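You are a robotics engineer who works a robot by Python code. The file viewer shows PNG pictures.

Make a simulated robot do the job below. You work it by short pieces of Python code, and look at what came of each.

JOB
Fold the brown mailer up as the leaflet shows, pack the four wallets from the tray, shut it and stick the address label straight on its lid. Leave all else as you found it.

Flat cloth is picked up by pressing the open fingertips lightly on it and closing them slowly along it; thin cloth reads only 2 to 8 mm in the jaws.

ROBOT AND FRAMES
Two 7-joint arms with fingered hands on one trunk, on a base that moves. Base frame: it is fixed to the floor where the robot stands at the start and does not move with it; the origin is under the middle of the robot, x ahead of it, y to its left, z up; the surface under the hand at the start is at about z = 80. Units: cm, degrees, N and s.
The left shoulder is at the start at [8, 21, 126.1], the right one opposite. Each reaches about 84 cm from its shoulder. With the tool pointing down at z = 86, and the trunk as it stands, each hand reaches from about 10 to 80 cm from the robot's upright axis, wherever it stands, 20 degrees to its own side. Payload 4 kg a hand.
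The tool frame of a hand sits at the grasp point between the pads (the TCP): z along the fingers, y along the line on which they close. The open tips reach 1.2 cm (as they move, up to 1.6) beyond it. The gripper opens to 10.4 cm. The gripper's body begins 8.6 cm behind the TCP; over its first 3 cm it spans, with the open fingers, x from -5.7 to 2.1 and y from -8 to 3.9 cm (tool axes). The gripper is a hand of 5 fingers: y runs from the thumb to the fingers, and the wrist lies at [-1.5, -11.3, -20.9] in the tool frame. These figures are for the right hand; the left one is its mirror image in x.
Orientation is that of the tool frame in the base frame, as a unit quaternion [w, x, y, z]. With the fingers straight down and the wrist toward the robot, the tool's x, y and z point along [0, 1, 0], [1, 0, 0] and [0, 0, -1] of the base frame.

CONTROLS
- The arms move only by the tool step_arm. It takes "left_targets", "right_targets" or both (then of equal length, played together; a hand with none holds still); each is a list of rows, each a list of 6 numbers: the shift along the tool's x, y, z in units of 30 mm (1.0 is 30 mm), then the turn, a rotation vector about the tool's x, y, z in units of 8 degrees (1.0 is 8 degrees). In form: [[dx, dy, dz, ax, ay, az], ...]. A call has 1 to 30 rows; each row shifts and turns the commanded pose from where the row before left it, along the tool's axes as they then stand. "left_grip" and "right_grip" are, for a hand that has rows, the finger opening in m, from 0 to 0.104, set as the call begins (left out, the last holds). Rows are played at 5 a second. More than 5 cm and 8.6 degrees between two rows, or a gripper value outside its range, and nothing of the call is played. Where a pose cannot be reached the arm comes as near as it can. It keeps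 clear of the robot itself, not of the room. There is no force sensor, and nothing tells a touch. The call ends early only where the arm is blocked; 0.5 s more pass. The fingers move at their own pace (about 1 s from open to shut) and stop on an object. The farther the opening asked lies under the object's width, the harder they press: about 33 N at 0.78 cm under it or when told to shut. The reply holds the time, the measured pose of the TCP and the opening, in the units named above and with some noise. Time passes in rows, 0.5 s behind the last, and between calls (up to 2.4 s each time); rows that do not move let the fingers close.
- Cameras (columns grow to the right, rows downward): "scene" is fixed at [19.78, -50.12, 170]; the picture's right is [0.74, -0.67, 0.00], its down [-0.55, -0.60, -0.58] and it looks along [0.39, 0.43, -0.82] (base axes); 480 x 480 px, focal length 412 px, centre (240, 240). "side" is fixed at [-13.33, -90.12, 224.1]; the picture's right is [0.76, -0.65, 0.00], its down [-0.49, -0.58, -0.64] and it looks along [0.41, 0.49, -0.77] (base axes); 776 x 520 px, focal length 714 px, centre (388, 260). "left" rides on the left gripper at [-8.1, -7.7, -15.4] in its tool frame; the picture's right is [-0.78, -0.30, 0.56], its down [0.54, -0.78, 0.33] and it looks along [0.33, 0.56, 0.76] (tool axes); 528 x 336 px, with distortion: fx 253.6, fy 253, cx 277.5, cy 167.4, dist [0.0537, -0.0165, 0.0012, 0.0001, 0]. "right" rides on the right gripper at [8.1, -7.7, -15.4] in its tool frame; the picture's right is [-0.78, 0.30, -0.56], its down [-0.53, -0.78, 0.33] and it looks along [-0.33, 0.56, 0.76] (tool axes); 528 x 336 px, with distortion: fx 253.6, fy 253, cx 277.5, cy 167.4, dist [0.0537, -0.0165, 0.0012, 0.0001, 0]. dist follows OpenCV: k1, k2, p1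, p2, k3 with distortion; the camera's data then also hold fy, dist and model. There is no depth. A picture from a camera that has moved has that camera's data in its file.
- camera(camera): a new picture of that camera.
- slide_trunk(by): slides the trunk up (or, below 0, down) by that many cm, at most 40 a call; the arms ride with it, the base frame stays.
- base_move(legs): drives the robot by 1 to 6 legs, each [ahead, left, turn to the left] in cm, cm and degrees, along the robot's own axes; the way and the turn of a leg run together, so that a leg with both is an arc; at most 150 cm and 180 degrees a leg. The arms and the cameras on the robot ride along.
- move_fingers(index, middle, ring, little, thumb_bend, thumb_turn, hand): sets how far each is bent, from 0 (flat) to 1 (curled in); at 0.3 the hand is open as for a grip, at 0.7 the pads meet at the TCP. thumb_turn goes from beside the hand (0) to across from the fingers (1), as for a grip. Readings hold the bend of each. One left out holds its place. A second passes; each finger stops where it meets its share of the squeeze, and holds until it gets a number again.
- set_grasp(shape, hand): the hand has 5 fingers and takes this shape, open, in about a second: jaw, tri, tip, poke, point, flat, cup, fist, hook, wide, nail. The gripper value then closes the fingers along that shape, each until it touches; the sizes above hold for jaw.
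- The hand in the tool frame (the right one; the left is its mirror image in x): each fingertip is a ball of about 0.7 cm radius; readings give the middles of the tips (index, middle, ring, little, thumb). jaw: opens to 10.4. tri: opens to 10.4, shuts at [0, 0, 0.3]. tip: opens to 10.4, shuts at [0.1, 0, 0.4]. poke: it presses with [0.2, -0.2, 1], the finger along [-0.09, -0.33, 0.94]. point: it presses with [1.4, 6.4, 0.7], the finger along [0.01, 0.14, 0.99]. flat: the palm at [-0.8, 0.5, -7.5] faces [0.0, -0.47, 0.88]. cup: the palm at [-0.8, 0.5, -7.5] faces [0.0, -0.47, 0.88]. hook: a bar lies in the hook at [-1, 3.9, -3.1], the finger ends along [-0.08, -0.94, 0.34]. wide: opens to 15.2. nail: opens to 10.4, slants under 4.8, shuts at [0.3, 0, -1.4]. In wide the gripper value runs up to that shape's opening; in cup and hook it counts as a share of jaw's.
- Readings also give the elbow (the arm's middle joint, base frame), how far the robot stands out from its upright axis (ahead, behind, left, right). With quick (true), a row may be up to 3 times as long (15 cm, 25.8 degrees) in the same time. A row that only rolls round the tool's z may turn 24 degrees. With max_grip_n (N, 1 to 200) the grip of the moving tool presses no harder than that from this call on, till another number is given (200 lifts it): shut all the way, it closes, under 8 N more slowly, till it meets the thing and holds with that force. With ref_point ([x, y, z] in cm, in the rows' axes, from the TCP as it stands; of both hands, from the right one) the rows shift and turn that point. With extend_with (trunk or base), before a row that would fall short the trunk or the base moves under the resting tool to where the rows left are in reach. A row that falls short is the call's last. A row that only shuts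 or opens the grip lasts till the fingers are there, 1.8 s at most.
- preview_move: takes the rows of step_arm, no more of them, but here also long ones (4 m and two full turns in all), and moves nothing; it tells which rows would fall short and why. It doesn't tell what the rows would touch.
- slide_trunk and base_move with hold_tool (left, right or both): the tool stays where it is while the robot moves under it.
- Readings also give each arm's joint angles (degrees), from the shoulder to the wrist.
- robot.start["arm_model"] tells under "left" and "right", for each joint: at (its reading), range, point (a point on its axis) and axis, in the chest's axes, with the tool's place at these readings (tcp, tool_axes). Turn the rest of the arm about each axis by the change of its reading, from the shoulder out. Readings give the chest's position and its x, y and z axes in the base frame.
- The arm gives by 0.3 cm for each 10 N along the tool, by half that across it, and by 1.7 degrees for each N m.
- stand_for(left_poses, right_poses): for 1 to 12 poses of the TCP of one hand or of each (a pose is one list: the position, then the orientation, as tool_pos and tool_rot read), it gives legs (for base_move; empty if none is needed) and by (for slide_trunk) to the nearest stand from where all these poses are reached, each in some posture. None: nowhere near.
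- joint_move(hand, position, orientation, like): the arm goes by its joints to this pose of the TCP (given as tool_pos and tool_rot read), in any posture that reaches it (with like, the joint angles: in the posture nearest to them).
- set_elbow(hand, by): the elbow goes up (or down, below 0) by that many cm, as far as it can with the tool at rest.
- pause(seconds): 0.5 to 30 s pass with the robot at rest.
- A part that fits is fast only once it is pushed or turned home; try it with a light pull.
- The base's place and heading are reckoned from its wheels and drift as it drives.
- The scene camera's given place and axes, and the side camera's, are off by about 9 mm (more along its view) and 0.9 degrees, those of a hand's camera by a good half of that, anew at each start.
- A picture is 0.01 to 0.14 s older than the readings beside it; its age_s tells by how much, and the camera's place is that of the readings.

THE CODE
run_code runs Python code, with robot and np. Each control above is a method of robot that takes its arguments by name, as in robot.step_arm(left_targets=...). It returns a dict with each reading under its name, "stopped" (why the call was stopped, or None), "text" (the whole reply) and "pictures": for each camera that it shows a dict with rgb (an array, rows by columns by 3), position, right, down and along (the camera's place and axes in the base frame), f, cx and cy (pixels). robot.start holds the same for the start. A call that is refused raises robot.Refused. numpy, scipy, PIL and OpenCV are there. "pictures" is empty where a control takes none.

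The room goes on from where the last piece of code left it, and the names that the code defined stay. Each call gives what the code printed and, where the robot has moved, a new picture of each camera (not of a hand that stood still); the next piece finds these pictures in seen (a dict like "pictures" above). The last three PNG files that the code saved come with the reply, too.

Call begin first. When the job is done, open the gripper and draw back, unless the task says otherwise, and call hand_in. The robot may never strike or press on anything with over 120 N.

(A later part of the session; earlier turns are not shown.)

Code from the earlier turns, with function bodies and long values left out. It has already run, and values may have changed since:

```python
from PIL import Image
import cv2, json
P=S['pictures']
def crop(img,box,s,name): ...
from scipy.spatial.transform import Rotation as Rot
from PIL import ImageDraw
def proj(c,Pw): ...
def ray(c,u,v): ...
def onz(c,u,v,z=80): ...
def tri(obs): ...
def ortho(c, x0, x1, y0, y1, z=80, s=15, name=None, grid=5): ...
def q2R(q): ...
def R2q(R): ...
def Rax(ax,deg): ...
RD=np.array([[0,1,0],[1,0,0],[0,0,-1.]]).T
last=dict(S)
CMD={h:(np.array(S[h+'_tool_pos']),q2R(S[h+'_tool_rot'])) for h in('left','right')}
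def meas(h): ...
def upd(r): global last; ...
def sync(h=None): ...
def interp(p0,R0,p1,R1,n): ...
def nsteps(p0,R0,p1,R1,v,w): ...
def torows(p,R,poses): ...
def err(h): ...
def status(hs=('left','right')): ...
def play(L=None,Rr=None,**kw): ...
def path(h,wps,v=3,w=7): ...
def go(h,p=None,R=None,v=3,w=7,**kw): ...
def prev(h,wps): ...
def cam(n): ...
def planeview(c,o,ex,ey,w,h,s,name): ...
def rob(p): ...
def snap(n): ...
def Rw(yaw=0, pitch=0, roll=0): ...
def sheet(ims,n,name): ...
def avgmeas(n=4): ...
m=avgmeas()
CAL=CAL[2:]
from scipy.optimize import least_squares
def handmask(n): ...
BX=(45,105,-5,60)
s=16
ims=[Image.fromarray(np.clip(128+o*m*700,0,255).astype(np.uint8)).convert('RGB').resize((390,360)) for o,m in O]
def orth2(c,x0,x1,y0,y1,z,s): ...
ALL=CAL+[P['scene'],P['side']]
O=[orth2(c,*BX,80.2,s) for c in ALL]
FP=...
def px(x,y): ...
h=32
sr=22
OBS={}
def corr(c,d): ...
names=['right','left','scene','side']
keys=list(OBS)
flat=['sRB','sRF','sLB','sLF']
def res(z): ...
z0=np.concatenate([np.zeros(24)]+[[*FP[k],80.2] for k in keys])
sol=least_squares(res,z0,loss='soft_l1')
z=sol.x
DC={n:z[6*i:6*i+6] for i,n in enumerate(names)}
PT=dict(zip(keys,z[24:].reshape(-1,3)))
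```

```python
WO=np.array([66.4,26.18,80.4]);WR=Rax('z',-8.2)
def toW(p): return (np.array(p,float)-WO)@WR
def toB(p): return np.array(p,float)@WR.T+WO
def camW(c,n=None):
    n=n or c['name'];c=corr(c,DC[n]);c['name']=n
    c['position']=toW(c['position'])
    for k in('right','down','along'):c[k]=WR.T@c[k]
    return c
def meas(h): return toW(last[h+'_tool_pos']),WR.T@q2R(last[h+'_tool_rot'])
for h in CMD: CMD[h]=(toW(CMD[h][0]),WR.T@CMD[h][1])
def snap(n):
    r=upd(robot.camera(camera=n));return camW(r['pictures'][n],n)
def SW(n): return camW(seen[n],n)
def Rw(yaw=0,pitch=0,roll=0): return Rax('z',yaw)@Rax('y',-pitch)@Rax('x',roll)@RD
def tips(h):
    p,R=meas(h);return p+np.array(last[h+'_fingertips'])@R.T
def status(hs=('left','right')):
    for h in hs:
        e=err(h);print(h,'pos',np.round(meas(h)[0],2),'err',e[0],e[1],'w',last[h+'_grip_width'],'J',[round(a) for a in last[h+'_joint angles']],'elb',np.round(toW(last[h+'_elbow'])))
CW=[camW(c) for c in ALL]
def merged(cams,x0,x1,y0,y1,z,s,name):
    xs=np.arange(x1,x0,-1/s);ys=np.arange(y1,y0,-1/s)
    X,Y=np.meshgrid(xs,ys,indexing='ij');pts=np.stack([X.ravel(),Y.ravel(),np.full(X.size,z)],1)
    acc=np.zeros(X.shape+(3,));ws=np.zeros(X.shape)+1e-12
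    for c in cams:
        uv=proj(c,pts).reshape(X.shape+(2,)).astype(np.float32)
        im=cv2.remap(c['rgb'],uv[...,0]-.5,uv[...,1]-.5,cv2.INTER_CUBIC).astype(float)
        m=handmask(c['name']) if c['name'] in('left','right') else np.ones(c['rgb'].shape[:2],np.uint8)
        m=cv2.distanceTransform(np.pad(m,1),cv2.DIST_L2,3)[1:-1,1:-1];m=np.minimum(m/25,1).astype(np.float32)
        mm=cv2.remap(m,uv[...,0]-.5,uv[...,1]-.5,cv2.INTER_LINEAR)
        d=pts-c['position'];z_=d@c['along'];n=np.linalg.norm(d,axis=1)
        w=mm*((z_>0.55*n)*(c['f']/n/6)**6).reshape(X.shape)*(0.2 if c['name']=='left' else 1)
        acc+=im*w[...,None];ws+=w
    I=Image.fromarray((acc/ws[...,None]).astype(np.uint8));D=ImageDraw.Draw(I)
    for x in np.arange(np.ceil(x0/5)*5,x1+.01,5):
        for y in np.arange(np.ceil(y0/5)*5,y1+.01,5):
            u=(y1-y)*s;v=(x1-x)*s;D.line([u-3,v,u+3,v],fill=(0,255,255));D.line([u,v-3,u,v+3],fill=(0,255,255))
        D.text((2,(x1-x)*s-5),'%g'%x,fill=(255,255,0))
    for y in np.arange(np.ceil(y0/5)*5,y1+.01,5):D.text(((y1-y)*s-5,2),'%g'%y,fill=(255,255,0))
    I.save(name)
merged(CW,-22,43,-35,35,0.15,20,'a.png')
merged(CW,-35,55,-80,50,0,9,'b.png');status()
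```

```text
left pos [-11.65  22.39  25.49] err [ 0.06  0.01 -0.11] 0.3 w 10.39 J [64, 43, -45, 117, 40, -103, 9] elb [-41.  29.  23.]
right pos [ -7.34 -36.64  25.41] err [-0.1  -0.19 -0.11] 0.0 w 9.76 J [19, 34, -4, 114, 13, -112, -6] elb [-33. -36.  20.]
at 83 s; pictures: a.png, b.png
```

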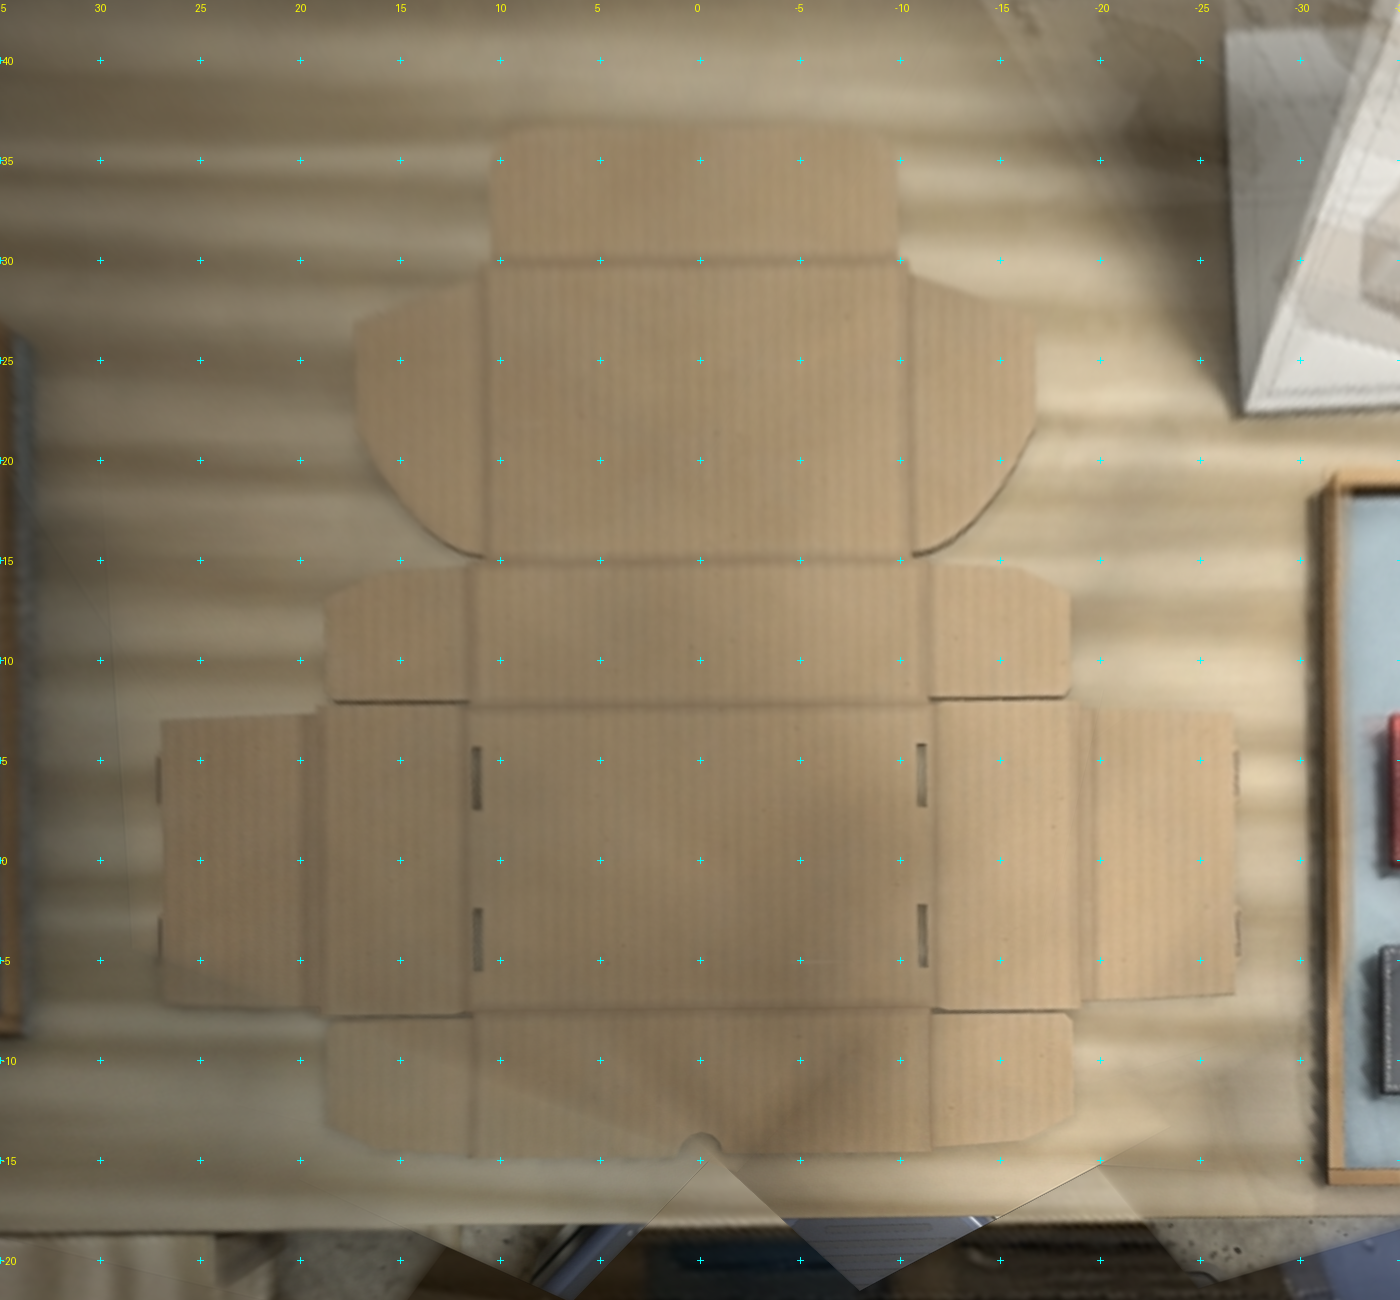

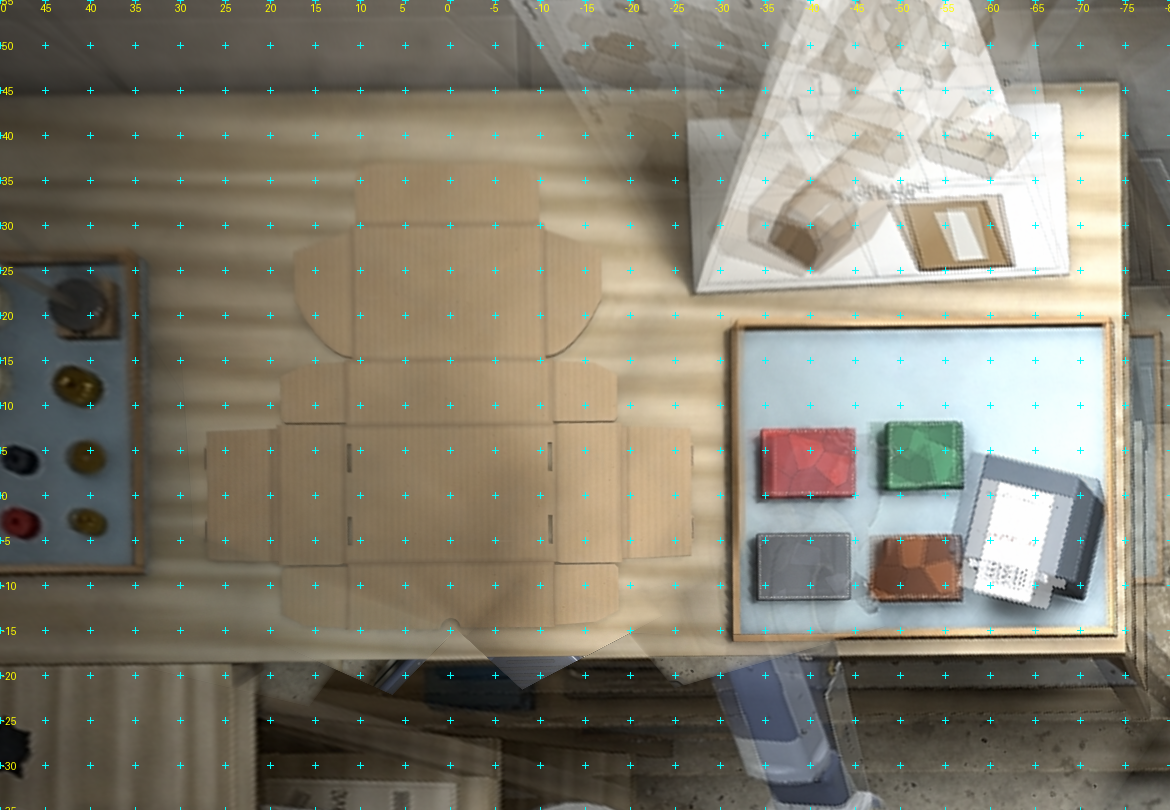

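```python
def prev(h,wps):
    ps=[(np.array(p,float),R) for p,R in wps]
    r=robot.preview_move(**{h+'_targets':torows(*CMD[h],ps)});return r['text'].split('\n'+h+' fingertips')[0]
RL=Rw(-40)
print(prev('left',[([2,2,8],RL),([2,2,1],RL),([-6,3,1],RL)]))
go('left',[2,2,8],RL);go('left',[2,2,2.4],RL,v=1.5)
for z in np.arange(2.0,0.3,-0.2):
    go('left',[2,2,z]);t=tips('left')
    print(round(z,2),err('left'),np.round(t[:,2],2),last['left_bend'])
    if err('left')[0][2]>0.45 or t[[0,1,4],2].mean()-(z-0.31)>0.55: break
```

```text
every row is in reach
2.0 (array([ 0.08, -0.07,  0.22]), 0.2) [1.93 1.8  2.27 4.16 2.01] [0.3, 0.3, 0.3, 0.3, 0.3, 0.97]
1.8 (array([0.02, 0.01, 0.28]), 0.2) [1.79 1.65 2.12 4.01 1.87] [0.3, 0.3, 0.3, 0.3, 0.3, 0.97]
1.6 (array([-0.02, -0.02,  0.28]), 0.2) [1.59 1.45 1.92 3.81 1.67] [0.3, 0.3, 0.3, 0.3, 0.3, 0.97]
1.4 (array([-0.02,  0.  ,  0.17]), 0.2) [1.28 1.15 1.62 3.51 1.36] [0.3, 0.3, 0.3, 0.3, 0.3, 0.97]
1.2 (array([-0.02, -0.04,  0.24]), 0.2) [1.15 1.02 1.49 3.38 1.23] [0.3, 0.3, 0.3, 0.3, 0.3, 0.97]
1.0 (array([-0.04, -0.02,  0.18]), 0.2) [0.89 0.76 1.23 3.12 0.97] [0.3, 0.3, 0.3, 0.3, 0.3, 0.97]
0.8 (array([ 0.09, -0.14,  0.28]), 0.2) [0.8  0.67 1.14 3.02 0.86] [0.3, 0.3, 0.3, 0.3, 0.3, 0.97]
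0.6 (array([ 0.1 , -0.12,  0.43]), 0.5) [0.78 0.65 1.13 3.01 0.78] [0.3, 0.3, 0.3, 0.3, 0.3, 0.97]
0.4 (array([-0.02, -0.02,  0.54]), 0.8) [0.72 0.76 1.06 2.95 0.66] [0.3, 0.3, 0.3, 0.3, 0.3, 0.97]
at 94 s; pictures: scene, left, side
```

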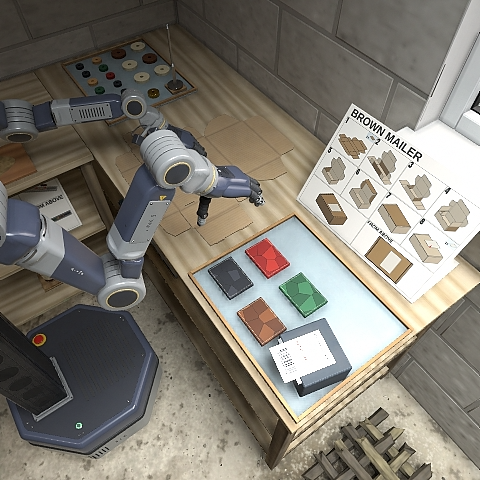

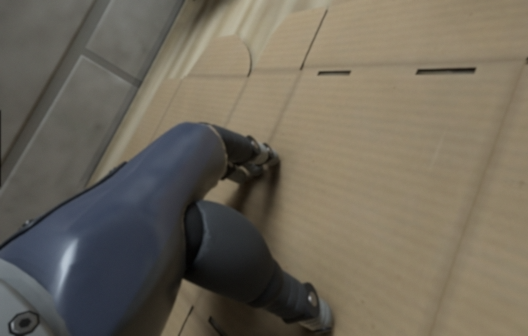

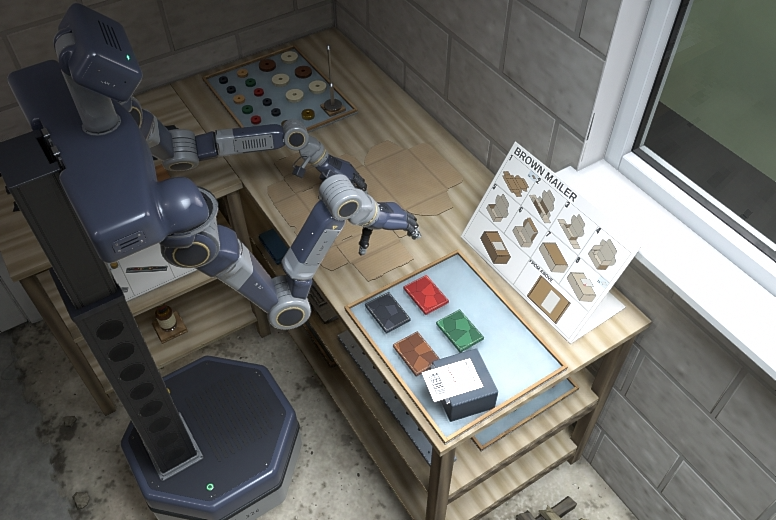

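```python
go('left',[-6,3,0.45],v=0.8);status(['left'])
c=snap('left');cs=snap('scene');ortho(c,-30,30,-32,32,0.1,14,'a.png')
```

```text
left pos [-5.9   2.71  1.  ] err [ 0.1  -0.29  0.55] 1.2 w 9.84 J [49, 22, -66, 85, 37, -60, -29] elb [-43.  20.  18.]
at 99 s; pictures: scene, left, side, a.png
```

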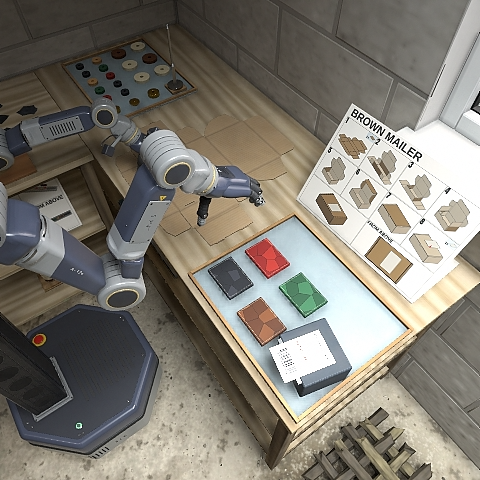

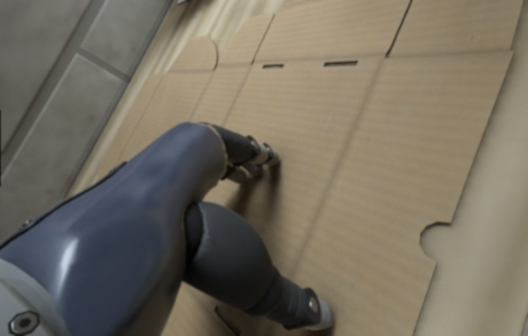

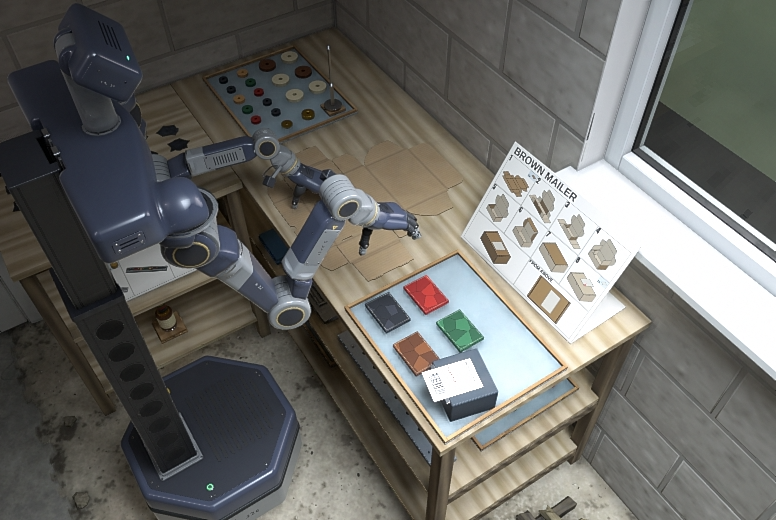

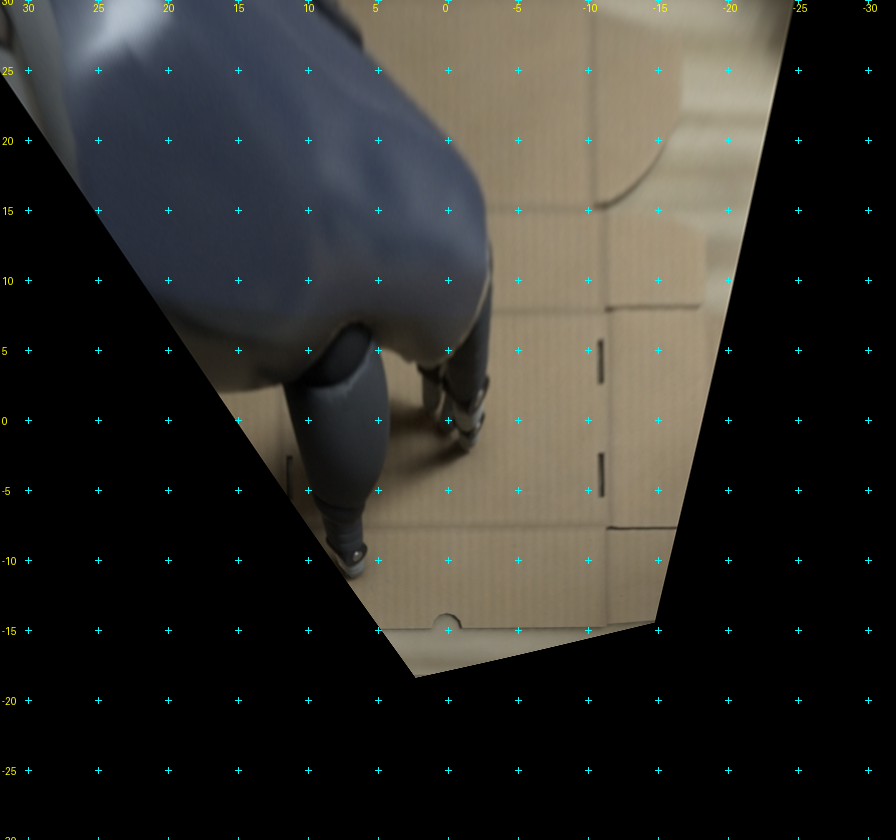

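```python
def shape(h,s,wait=0.8):
    upd(robot.set_grasp(shape=s,hand=h));upd(robot.pause(seconds=wait))
def fing(h,wait=0.5,**kw):
    upd(robot.move_fingers(hand=h,**kw))
    if wait: upd(robot.pause(seconds=wait))
def tcp_for(pt,R,off): return np.array(pt,float)-R@np.array(off,float)
go('left',[-6,3,7],v=2);shape('left','flat');print(last['left_fingertips'])
RL=Rw(-35,0)
off=np.array(last['left_fingertips'][1])
go('left',tcp_for([3,0,6],RL,off),RL);go('left',tcp_for([3,0,1.6],RL,off),RL,v=1.5)
for z in np.arange(1.2,-1.0,-0.3):
    go('left',tcp_for([3,0,z],RL,off));t=tips('left')
    print(round(z,2),err('left'),np.round(t[:,2],2),last['left_bend'])
    if z<0.1: break
```

```text
[[-1.14, 9.15, -1.98], [1.09, 10.61, -1.93], [3.29, 9.78, -2.43], [5.41, 7.36, -3.3], [-4.04, 5.59, -4.72]]
1.2 (array([-0.15, -0.18, -0.12]), 0.2) [1.12 1.06 1.47 2.53 3.88] [0.02, 0.0, 0.0, 0.01, 0.32, 0.0]
0.9 (array([-0.1 , -0.16,  0.01]), 0.2) [0.95 0.89 1.3  2.36 3.71] [0.02, 0.0, 0.0, 0.01, 0.32, 0.0]
0.6 (array([-0.06, -0.09,  0.09]), 0.2) [0.73 0.67 1.08 2.14 3.49] [0.02, 0.0, 0.0, 0.01, 0.32, 0.0]
0.3 (array([ 0.02, -0.12,  0.07]), 0.3) [0.48 0.55 0.81 1.85 3.19] [0.02, 0.0, 0.0, 0.01, 0.32, 0.0]
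-0.0 (array([-0.04, -0.23,  0.17]), 0.7) [0.47 0.47 0.69 1.44 3.04] [0.0, 0.0, 0.0, 0.05, 0.32, 0.0]
at 109 s; pictures: scene, left, side
```

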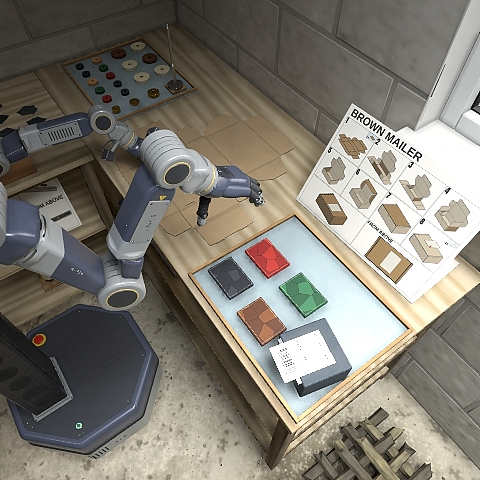

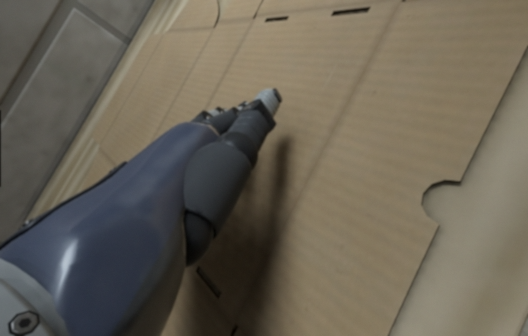

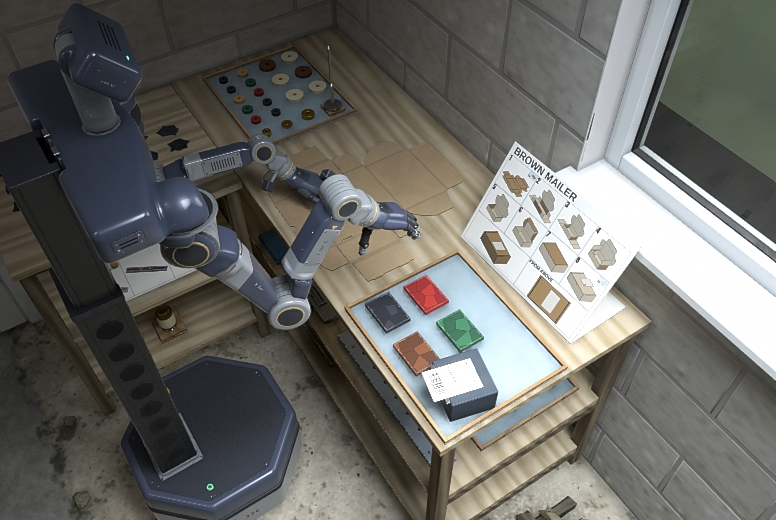

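```python
def rel(h,d,**kw): return go(h,CMD[h][0]+np.array(d,float),**kw)
rel('left',[-4,0.5,0],v=0.6);status(['left']);print(np.round(tips('left'),2))
c=snap('left');ortho(c,-25,20,-25,15,0.1,16,'a.png')
```

```text
left pos [-10.17   5.49  -1.77] err [ 0.15 -0.21  0.16] 1.0 w 0.0 J [65, 6, -66, 90, 29, -62, -41] elb [-49.  13.  16.]
[[-3.06 -0.91  0.81]
 [-0.79  0.4   0.35]
 [-0.37  2.75  0.74]
 [-1.08  5.88  1.61]
 [-7.83 -1.12  3.05]]
at 113 s; pictures: scene, left, side, a.png
```

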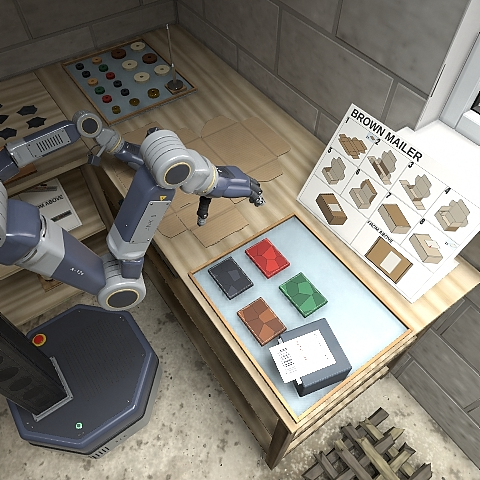

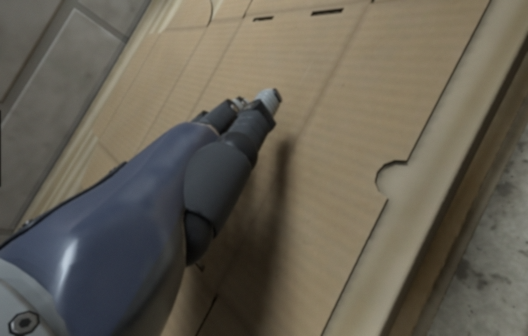

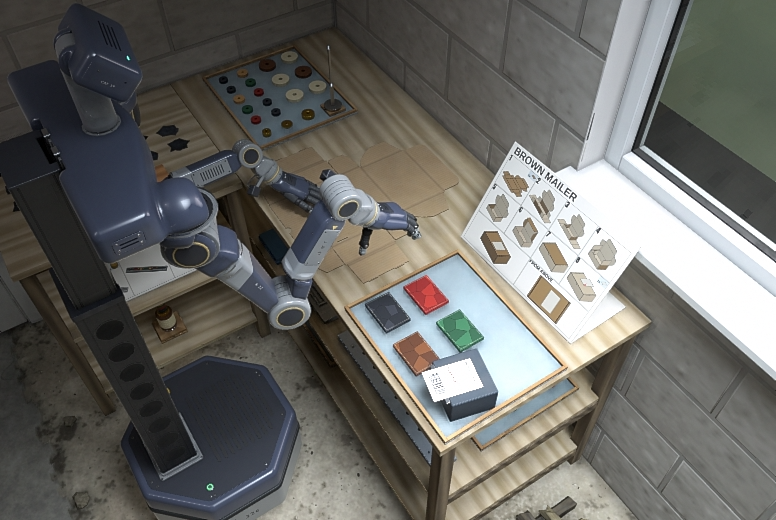

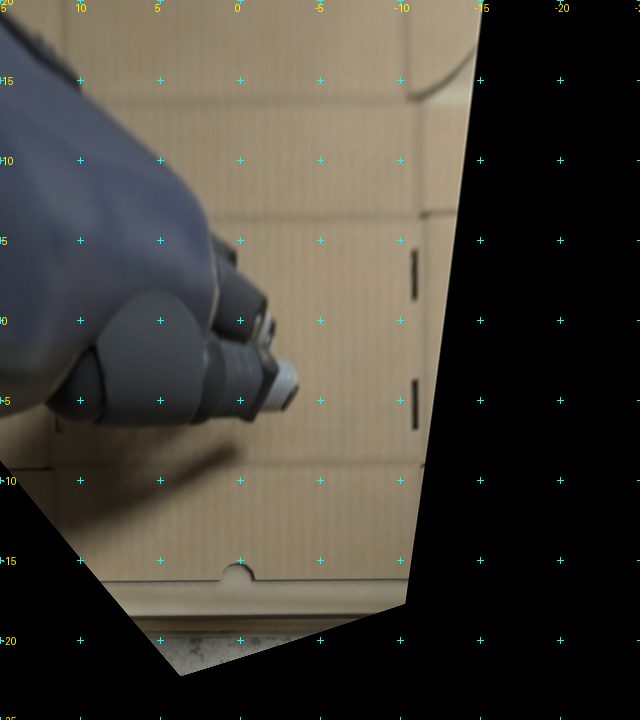

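```python
rel('left',[0,0,2]);rel('left',[5,0,0]);rel('left',[0,0,-2.6],v=0.7);status(['left']);print(np.round(tips('left'),2),last['left_bend'])
rel('left',[-4,0.5,0],v=0.5);status(['left']);print(np.round(tips('left'),2),last['left_bend'])
c=snap('left');ortho(c,-25,20,-25,15,0.1,16,'a.png')
```

```text
left pos [-5.33  5.66 -2.21] err [-0.02 -0.04  0.32] 1.3 w 0.0 J [52, 21, -66, 80, 37, -54, -31] elb [-44.  20.  17.]
[[ 1.88 -0.8   0.46]
 [ 4.18  0.25  0.27]
 [ 4.49  2.76  0.4 ]
 [ 3.68  5.9   1.27]
 [-3.05 -0.95  2.63]] [0.0, 0.0, 0.0, 0.03, 0.32, 0.0]
left pos [-9.09  6.   -2.01] err [ 0.23 -0.2   0.52] 2.1 w 0.0 J [65, 9, -68, 88, 32, -59, -40] elb [-48.  15.  16.]
[[-1.86 -0.41  0.83]
 [ 0.3   0.81  0.49]
 [ 0.7   3.19  0.59]
 [-0.11  6.33  1.55]
 [-6.81 -0.56  2.91]] [0.0, 0.0, 0.0, 0.02, 0.32, 0.0]
at 121 s; pictures: scene, left, side, a.png
```

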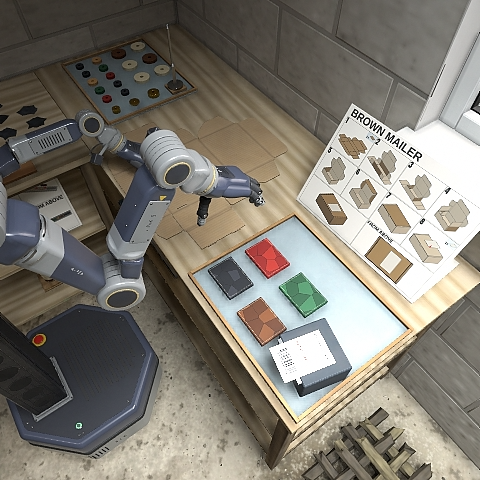

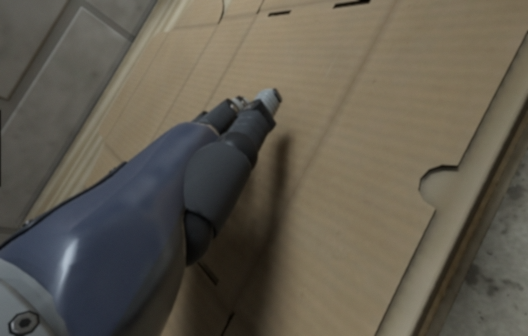

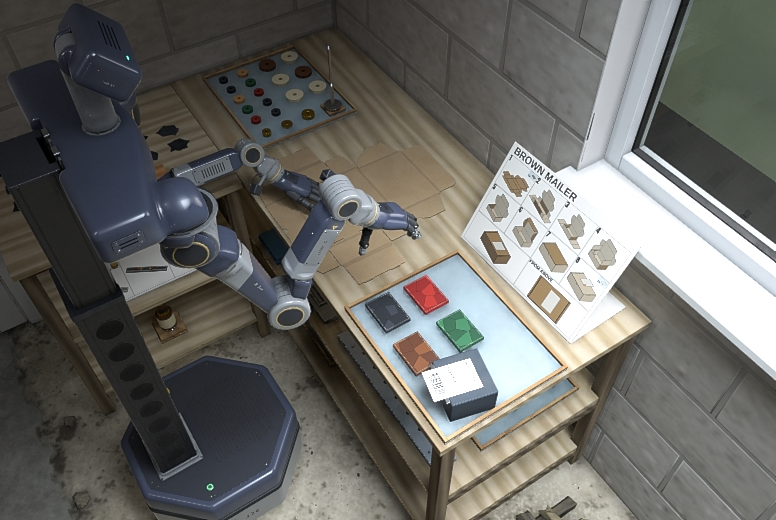

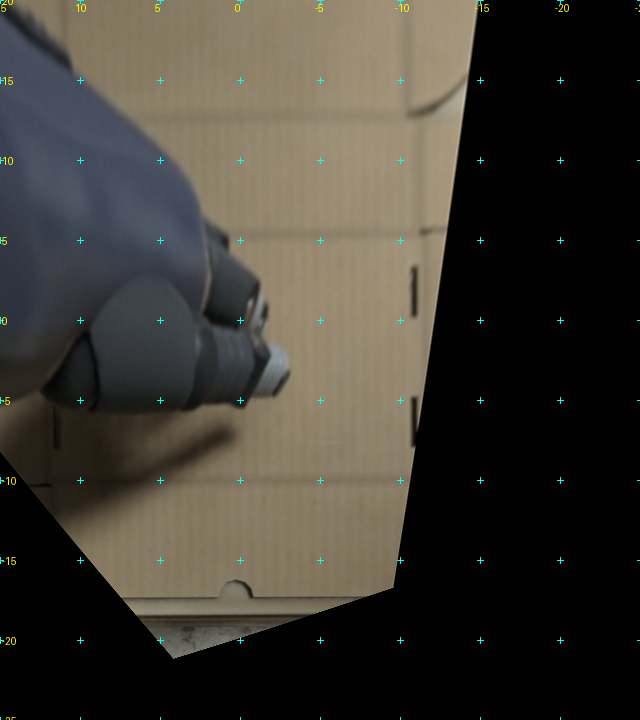

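```python
rel('left',[0,0,8],v=2);shape('left','point');shape('right','point')
print(last['left_fingertips'],last['right_fingertips'])
oL=np.array(last['left_fingertips'][0]);oR=np.array(last['right_fingertips'][0])
def go2(L=None,Rr=None,v=3,w=7,**kw):
    n=1
    for h,t in(('left',L),('right',Rr)):
        if t is not None:n=max(n,nsteps(*CMD[h],np.array(t[0],float),t[1] if t[1] is not None else CMD[h][1],v,w))
    f=lambda h,t:None if t is None else interp(*CMD[h],np.array(t[0],float),t[1] if t[1] is not None else CMD[h][1],n)
    return play(f('left',L),f('right',Rr),**kw)
RL=Rw(0);RR=Rw(0)
def both(pl,pr,**kw): return go2((tcp_for(pl,RL,oL),RL),(tcp_for(pr,RR,oR),RR),**kw)
print(prev('left',[(tcp_for([6.5,23,1],RL,oL),RL),(tcp_for([0,23,1],RL,oL),RL)]),prev('right',[(tcp_for([6.5,-23,1],RR,oR),RR),(tcp_for([0,-23,1],RR,oR),RR)]))
both([6.6,23,8],[6.9,-22.5,8]);both([6.6,23,1.6],[6.9,-22.5,1.6],v=1.5)
for z in (1.0,0.7,0.5,0.3):
    both([6.6,23,z],[6.9,-22.5,z]);print(z,err('left'),np.round(tips('left')[0],2),err('right'),np.round(tips('right')[0],2))
```

```text
[[-1.36, 6.18, 0.0], [0.93, -0.7, -5.72], [2.46, -1.03, -6.3], [3.7, -1.01, -6.69], [-1.81, 3.11, -2.64]] [[1.25, 5.92, 0.31], [-0.83, -0.72, -5.79], [-2.58, -0.96, -6.31], [-3.72, -0.96, -6.62], [1.7, 3.0, -2.61]]
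every row is in reach every row is in reach
1.0 (array([-0.11, -0.18,  0.05]), 0.2) [ 6.49 22.81  1.03] (array([ 0.1 ,  0.08, -0.08]), 0.4) [  6.99 -22.38   0.92]
0.7 (array([-0.19, -0.21,  0.01]), 0.1) [ 6.41 22.79  0.7 ] (array([-0.12, -0.02, -0.26]), 0.4) [  6.77 -22.49   0.44]
0.5 (array([-0.22, -0.09, -0.06]), 0.3) [ 6.38 22.91  0.41] (array([-0.08,  0.02, -0.18]), 0.4) [  6.82 -22.45   0.32]
0.3 (array([-0.02, -0.08,  0.08]), 0.1) [ 6.58 22.92  0.37] (array([-0.31, -0.11, -0.21]), 0.4) [  6.58 -22.57   0.1 ]
at 135 s; pictures: scene, right, left, side
```

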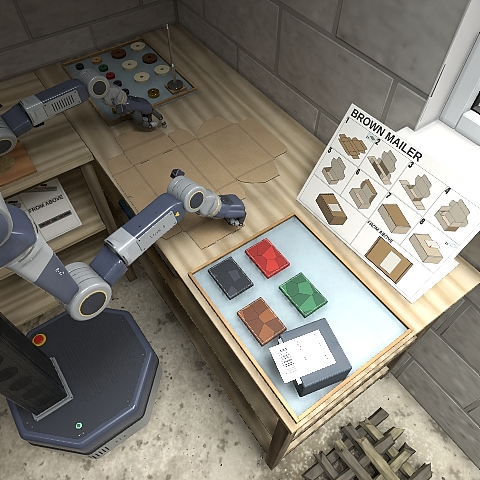

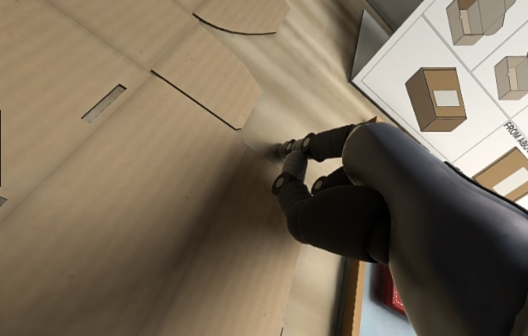

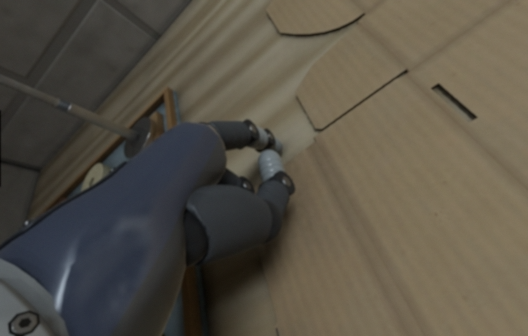

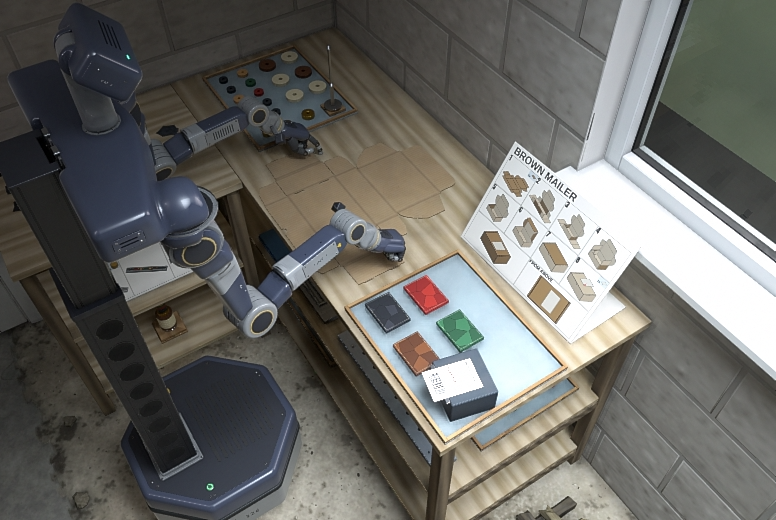

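```python
for z in (0.15,0.0,-0.15,-0.3):
    both([6.6,23,max(z,0.0)],[6.9,-22.5,z]);print(z,err('left'),np.round(tips('left')[0],2),last['left_fingertips'][0],err('right'),np.round(tips('right')[0],2),last['right_fingertips'][0])
```

```text
0.15 (array([-0.14, -0.18,  0.18]), 0.1) [ 6.46 22.82  0.32] [-1.36, 6.18, 0.0] (array([-0.23,  0.12, -0.06]), 0.2) [  7.09 -22.33   0.5 ] [1.29, 6.35, -0.1]
0.0 (array([-0.05, -0.05,  0.1 ]), 0.1) [ 6.62 22.89  0.14] [-1.41, 6.26, -0.03] (array([ 0.02,  0.07, -0.13]), 0.3) [  7.23 -22.28   0.11] [1.36, 6.24, 0.07]
-0.15 (array([-0.1 , -0.04,  0.08]), 0.2) [ 6.58 22.91  0.13] [-1.41, 6.26, -0.03] (array([-0.08,  0.1 , -0.17]), 0.5) [  7.15 -22.22   0.07] [1.4, 6.26, -0.03]
-0.3 (array([-0.07, -0.04,  0.08]), 0.1) [ 6.6  22.9   0.12] [-1.41, 6.26, -0.03] (array([-0.09,  0.03,  0.04]), 0.7) [  7.22 -22.33   0.22] [1.37, 6.33, -0.1]
at 138 s; pictures: scene, right, left, side
```

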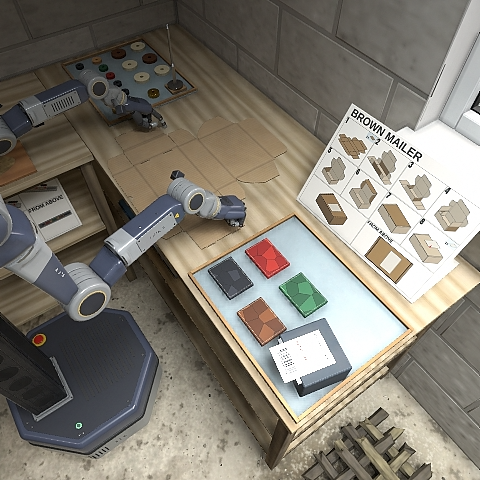

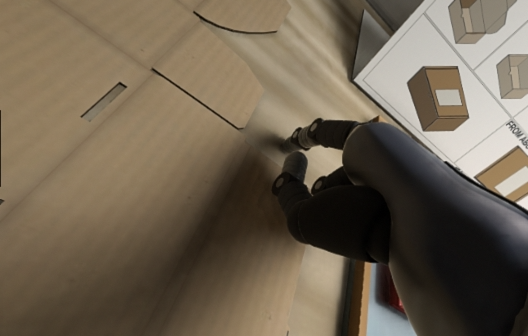

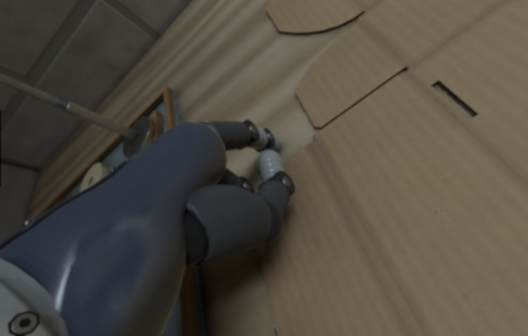

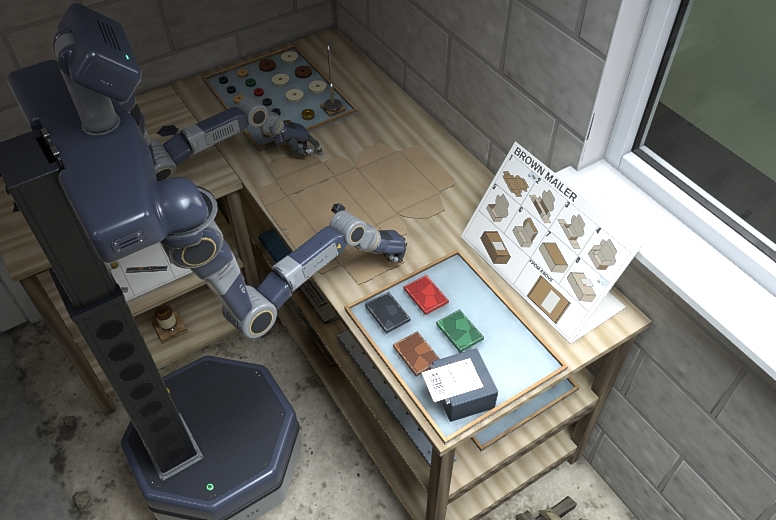

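```python
for z in (-0.15,-0.3):
    both([6.6,23,z],[6.9,-22.5,-0.25]);print(z,err('left'),np.round(tips('left')[0],2),last['left_fingertips'][0])
both([-0.3,23,-0.25],[0,-22.5,-0.25],v=0.6);status();print(np.round(tips('left')[0],2),np.round(tips('right')[0],2))
merged([snap('left'),snap('right')],-25,25,-32,32,0.1,14,'a.png')
```

```text
-0.15 (array([-0.19,  0.  ,  0.25]), 0.4) [ 6.56 23.04  0.1 ] [-1.3, 6.34, 0.04]
-0.3 (array([-0.13, -0.1 ,  0.33]), 0.6) [ 6.6  22.9   0.08] [-1.35, 6.31, 0.02]
left pos [-6.44 24.33  0.03] err [ 0.04 -0.03  0.28] 0.9 w 0.0 J [68, 17, -54, 84, 25, -58, -19] elb [-47.  18.  17.]
right pos [ -6.02 -23.77   0.03] err [-0.1  -0.02 -0.03] 0.9 w 0.0 J [3, 5, -14, 92, -8, -59, 14] elb [-47. -32.  16.]
[-0.12 23.    0.1 ] [  0.28 -22.29   0.1 ]
at 142 s; pictures: scene, right, left, side, a.png
```

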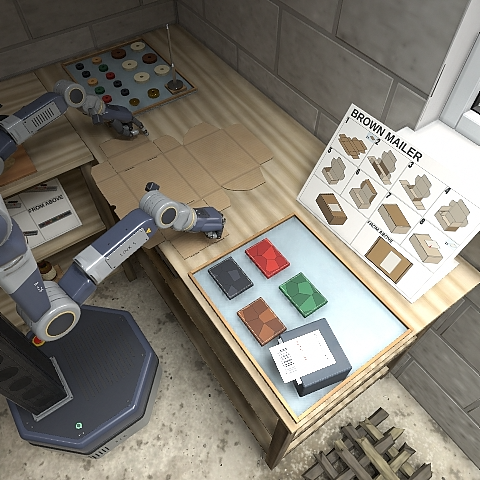

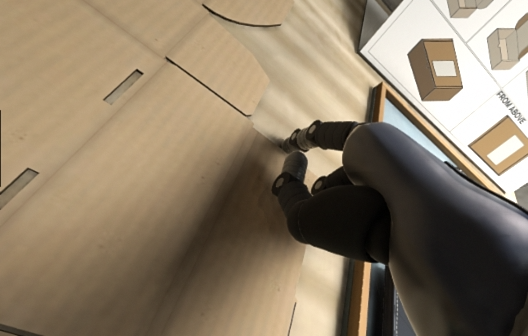

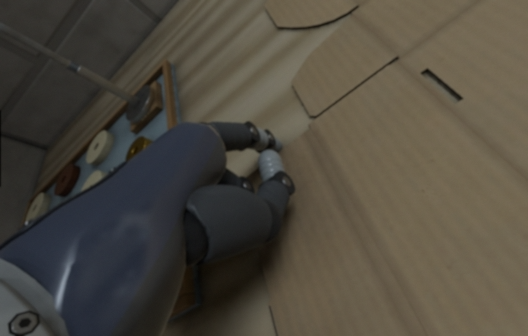

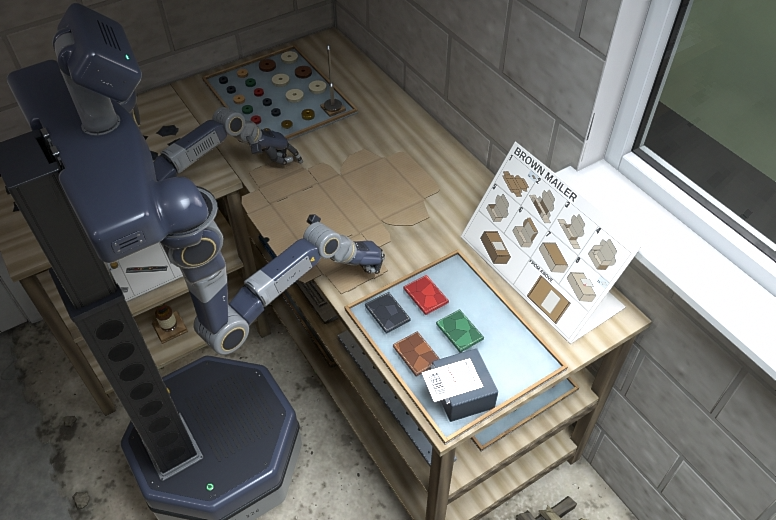

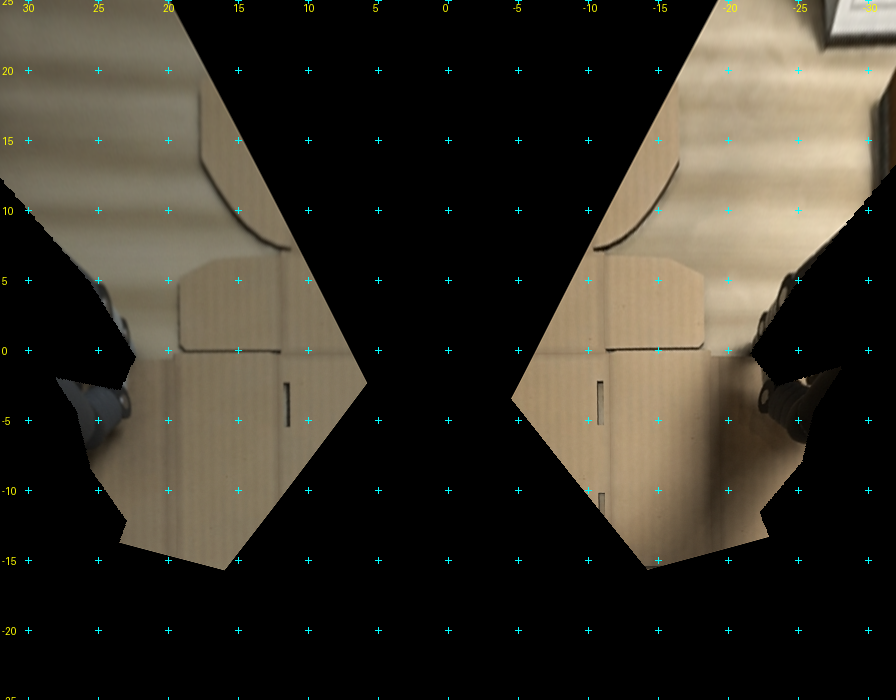

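```python
def res2(z):
    pts=z[24:].reshape(-1,3);zz=np.array([pts[keys.index(k),2] for k in flat])
    return np.concatenate([res(z),(zz-80.17)/0.02])
sol=least_squares(res2,z0,loss='soft_l1');z=sol.x
DC={n:z[6*i:6*i+6] for i,n in enumerate(names)}
print(np.sqrt(np.mean(res2(z)**2)));
for n in names:print(n,np.round(DC[n],2))
PT=dict(zip(keys,z[24:].reshape(-1,3)))
for k in keys:print(k,np.round(toW(PT[k]),2),end='; ')
# put W's z=0 on the table top
WO=WO+[0,0,-0.4]
for h in CMD: CMD[h]=(CMD[h][0]+[0,0,0.4],CMD[h][1])
CW=[camW(c) for c in ALL]
merged(CW,-22,43,-35,35,0.17,20,'a.png')
```

```text
0.6209529832039822
right [-0.42 -0.14  0.36  0.07 -0.02 -0.17]
left [-0.27 -0.21  0.55  0.4  -0.5   0.21]
scene [-0.13  0.27 -0.78  0.11  0.37  0.29]
side [-0.61  0.08  0.01  0.06  0.06  0.04]
sRB [  4.01 -11.04  -0.23]; sRF [ -4.07 -11.14  -0.23]; sLB [ 4.1  11.16 -0.23]; sLF [-4.01 11.08 -0.23]; cRB [  7.75 -11.49  -0.14]; cRF [ -7.82 -11.57  -0.11]; cLB [ 7.78 11.57 -0.29]; cLF [-8.03 11.38 -0.47]; hR [ 15.02 -10.83  -0.16]; hL [15.15 11.09 -0.53]; tR [ 29.85 -10.25  -0.34]; tL [29.67 10.72 -0.1 ]; eR [  8.28 -18.5   -0.21]; eL [ 7.96 18.84 -0.56]; dR [ 22.   -16.72  -0.44]; iL [ 8.33 27.72 -0.56]; eRF [ -7.43 -19.17  -0.19]; eLF [-6.82 19.28 -0.58];
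at 142 s; pictures: a.png
```

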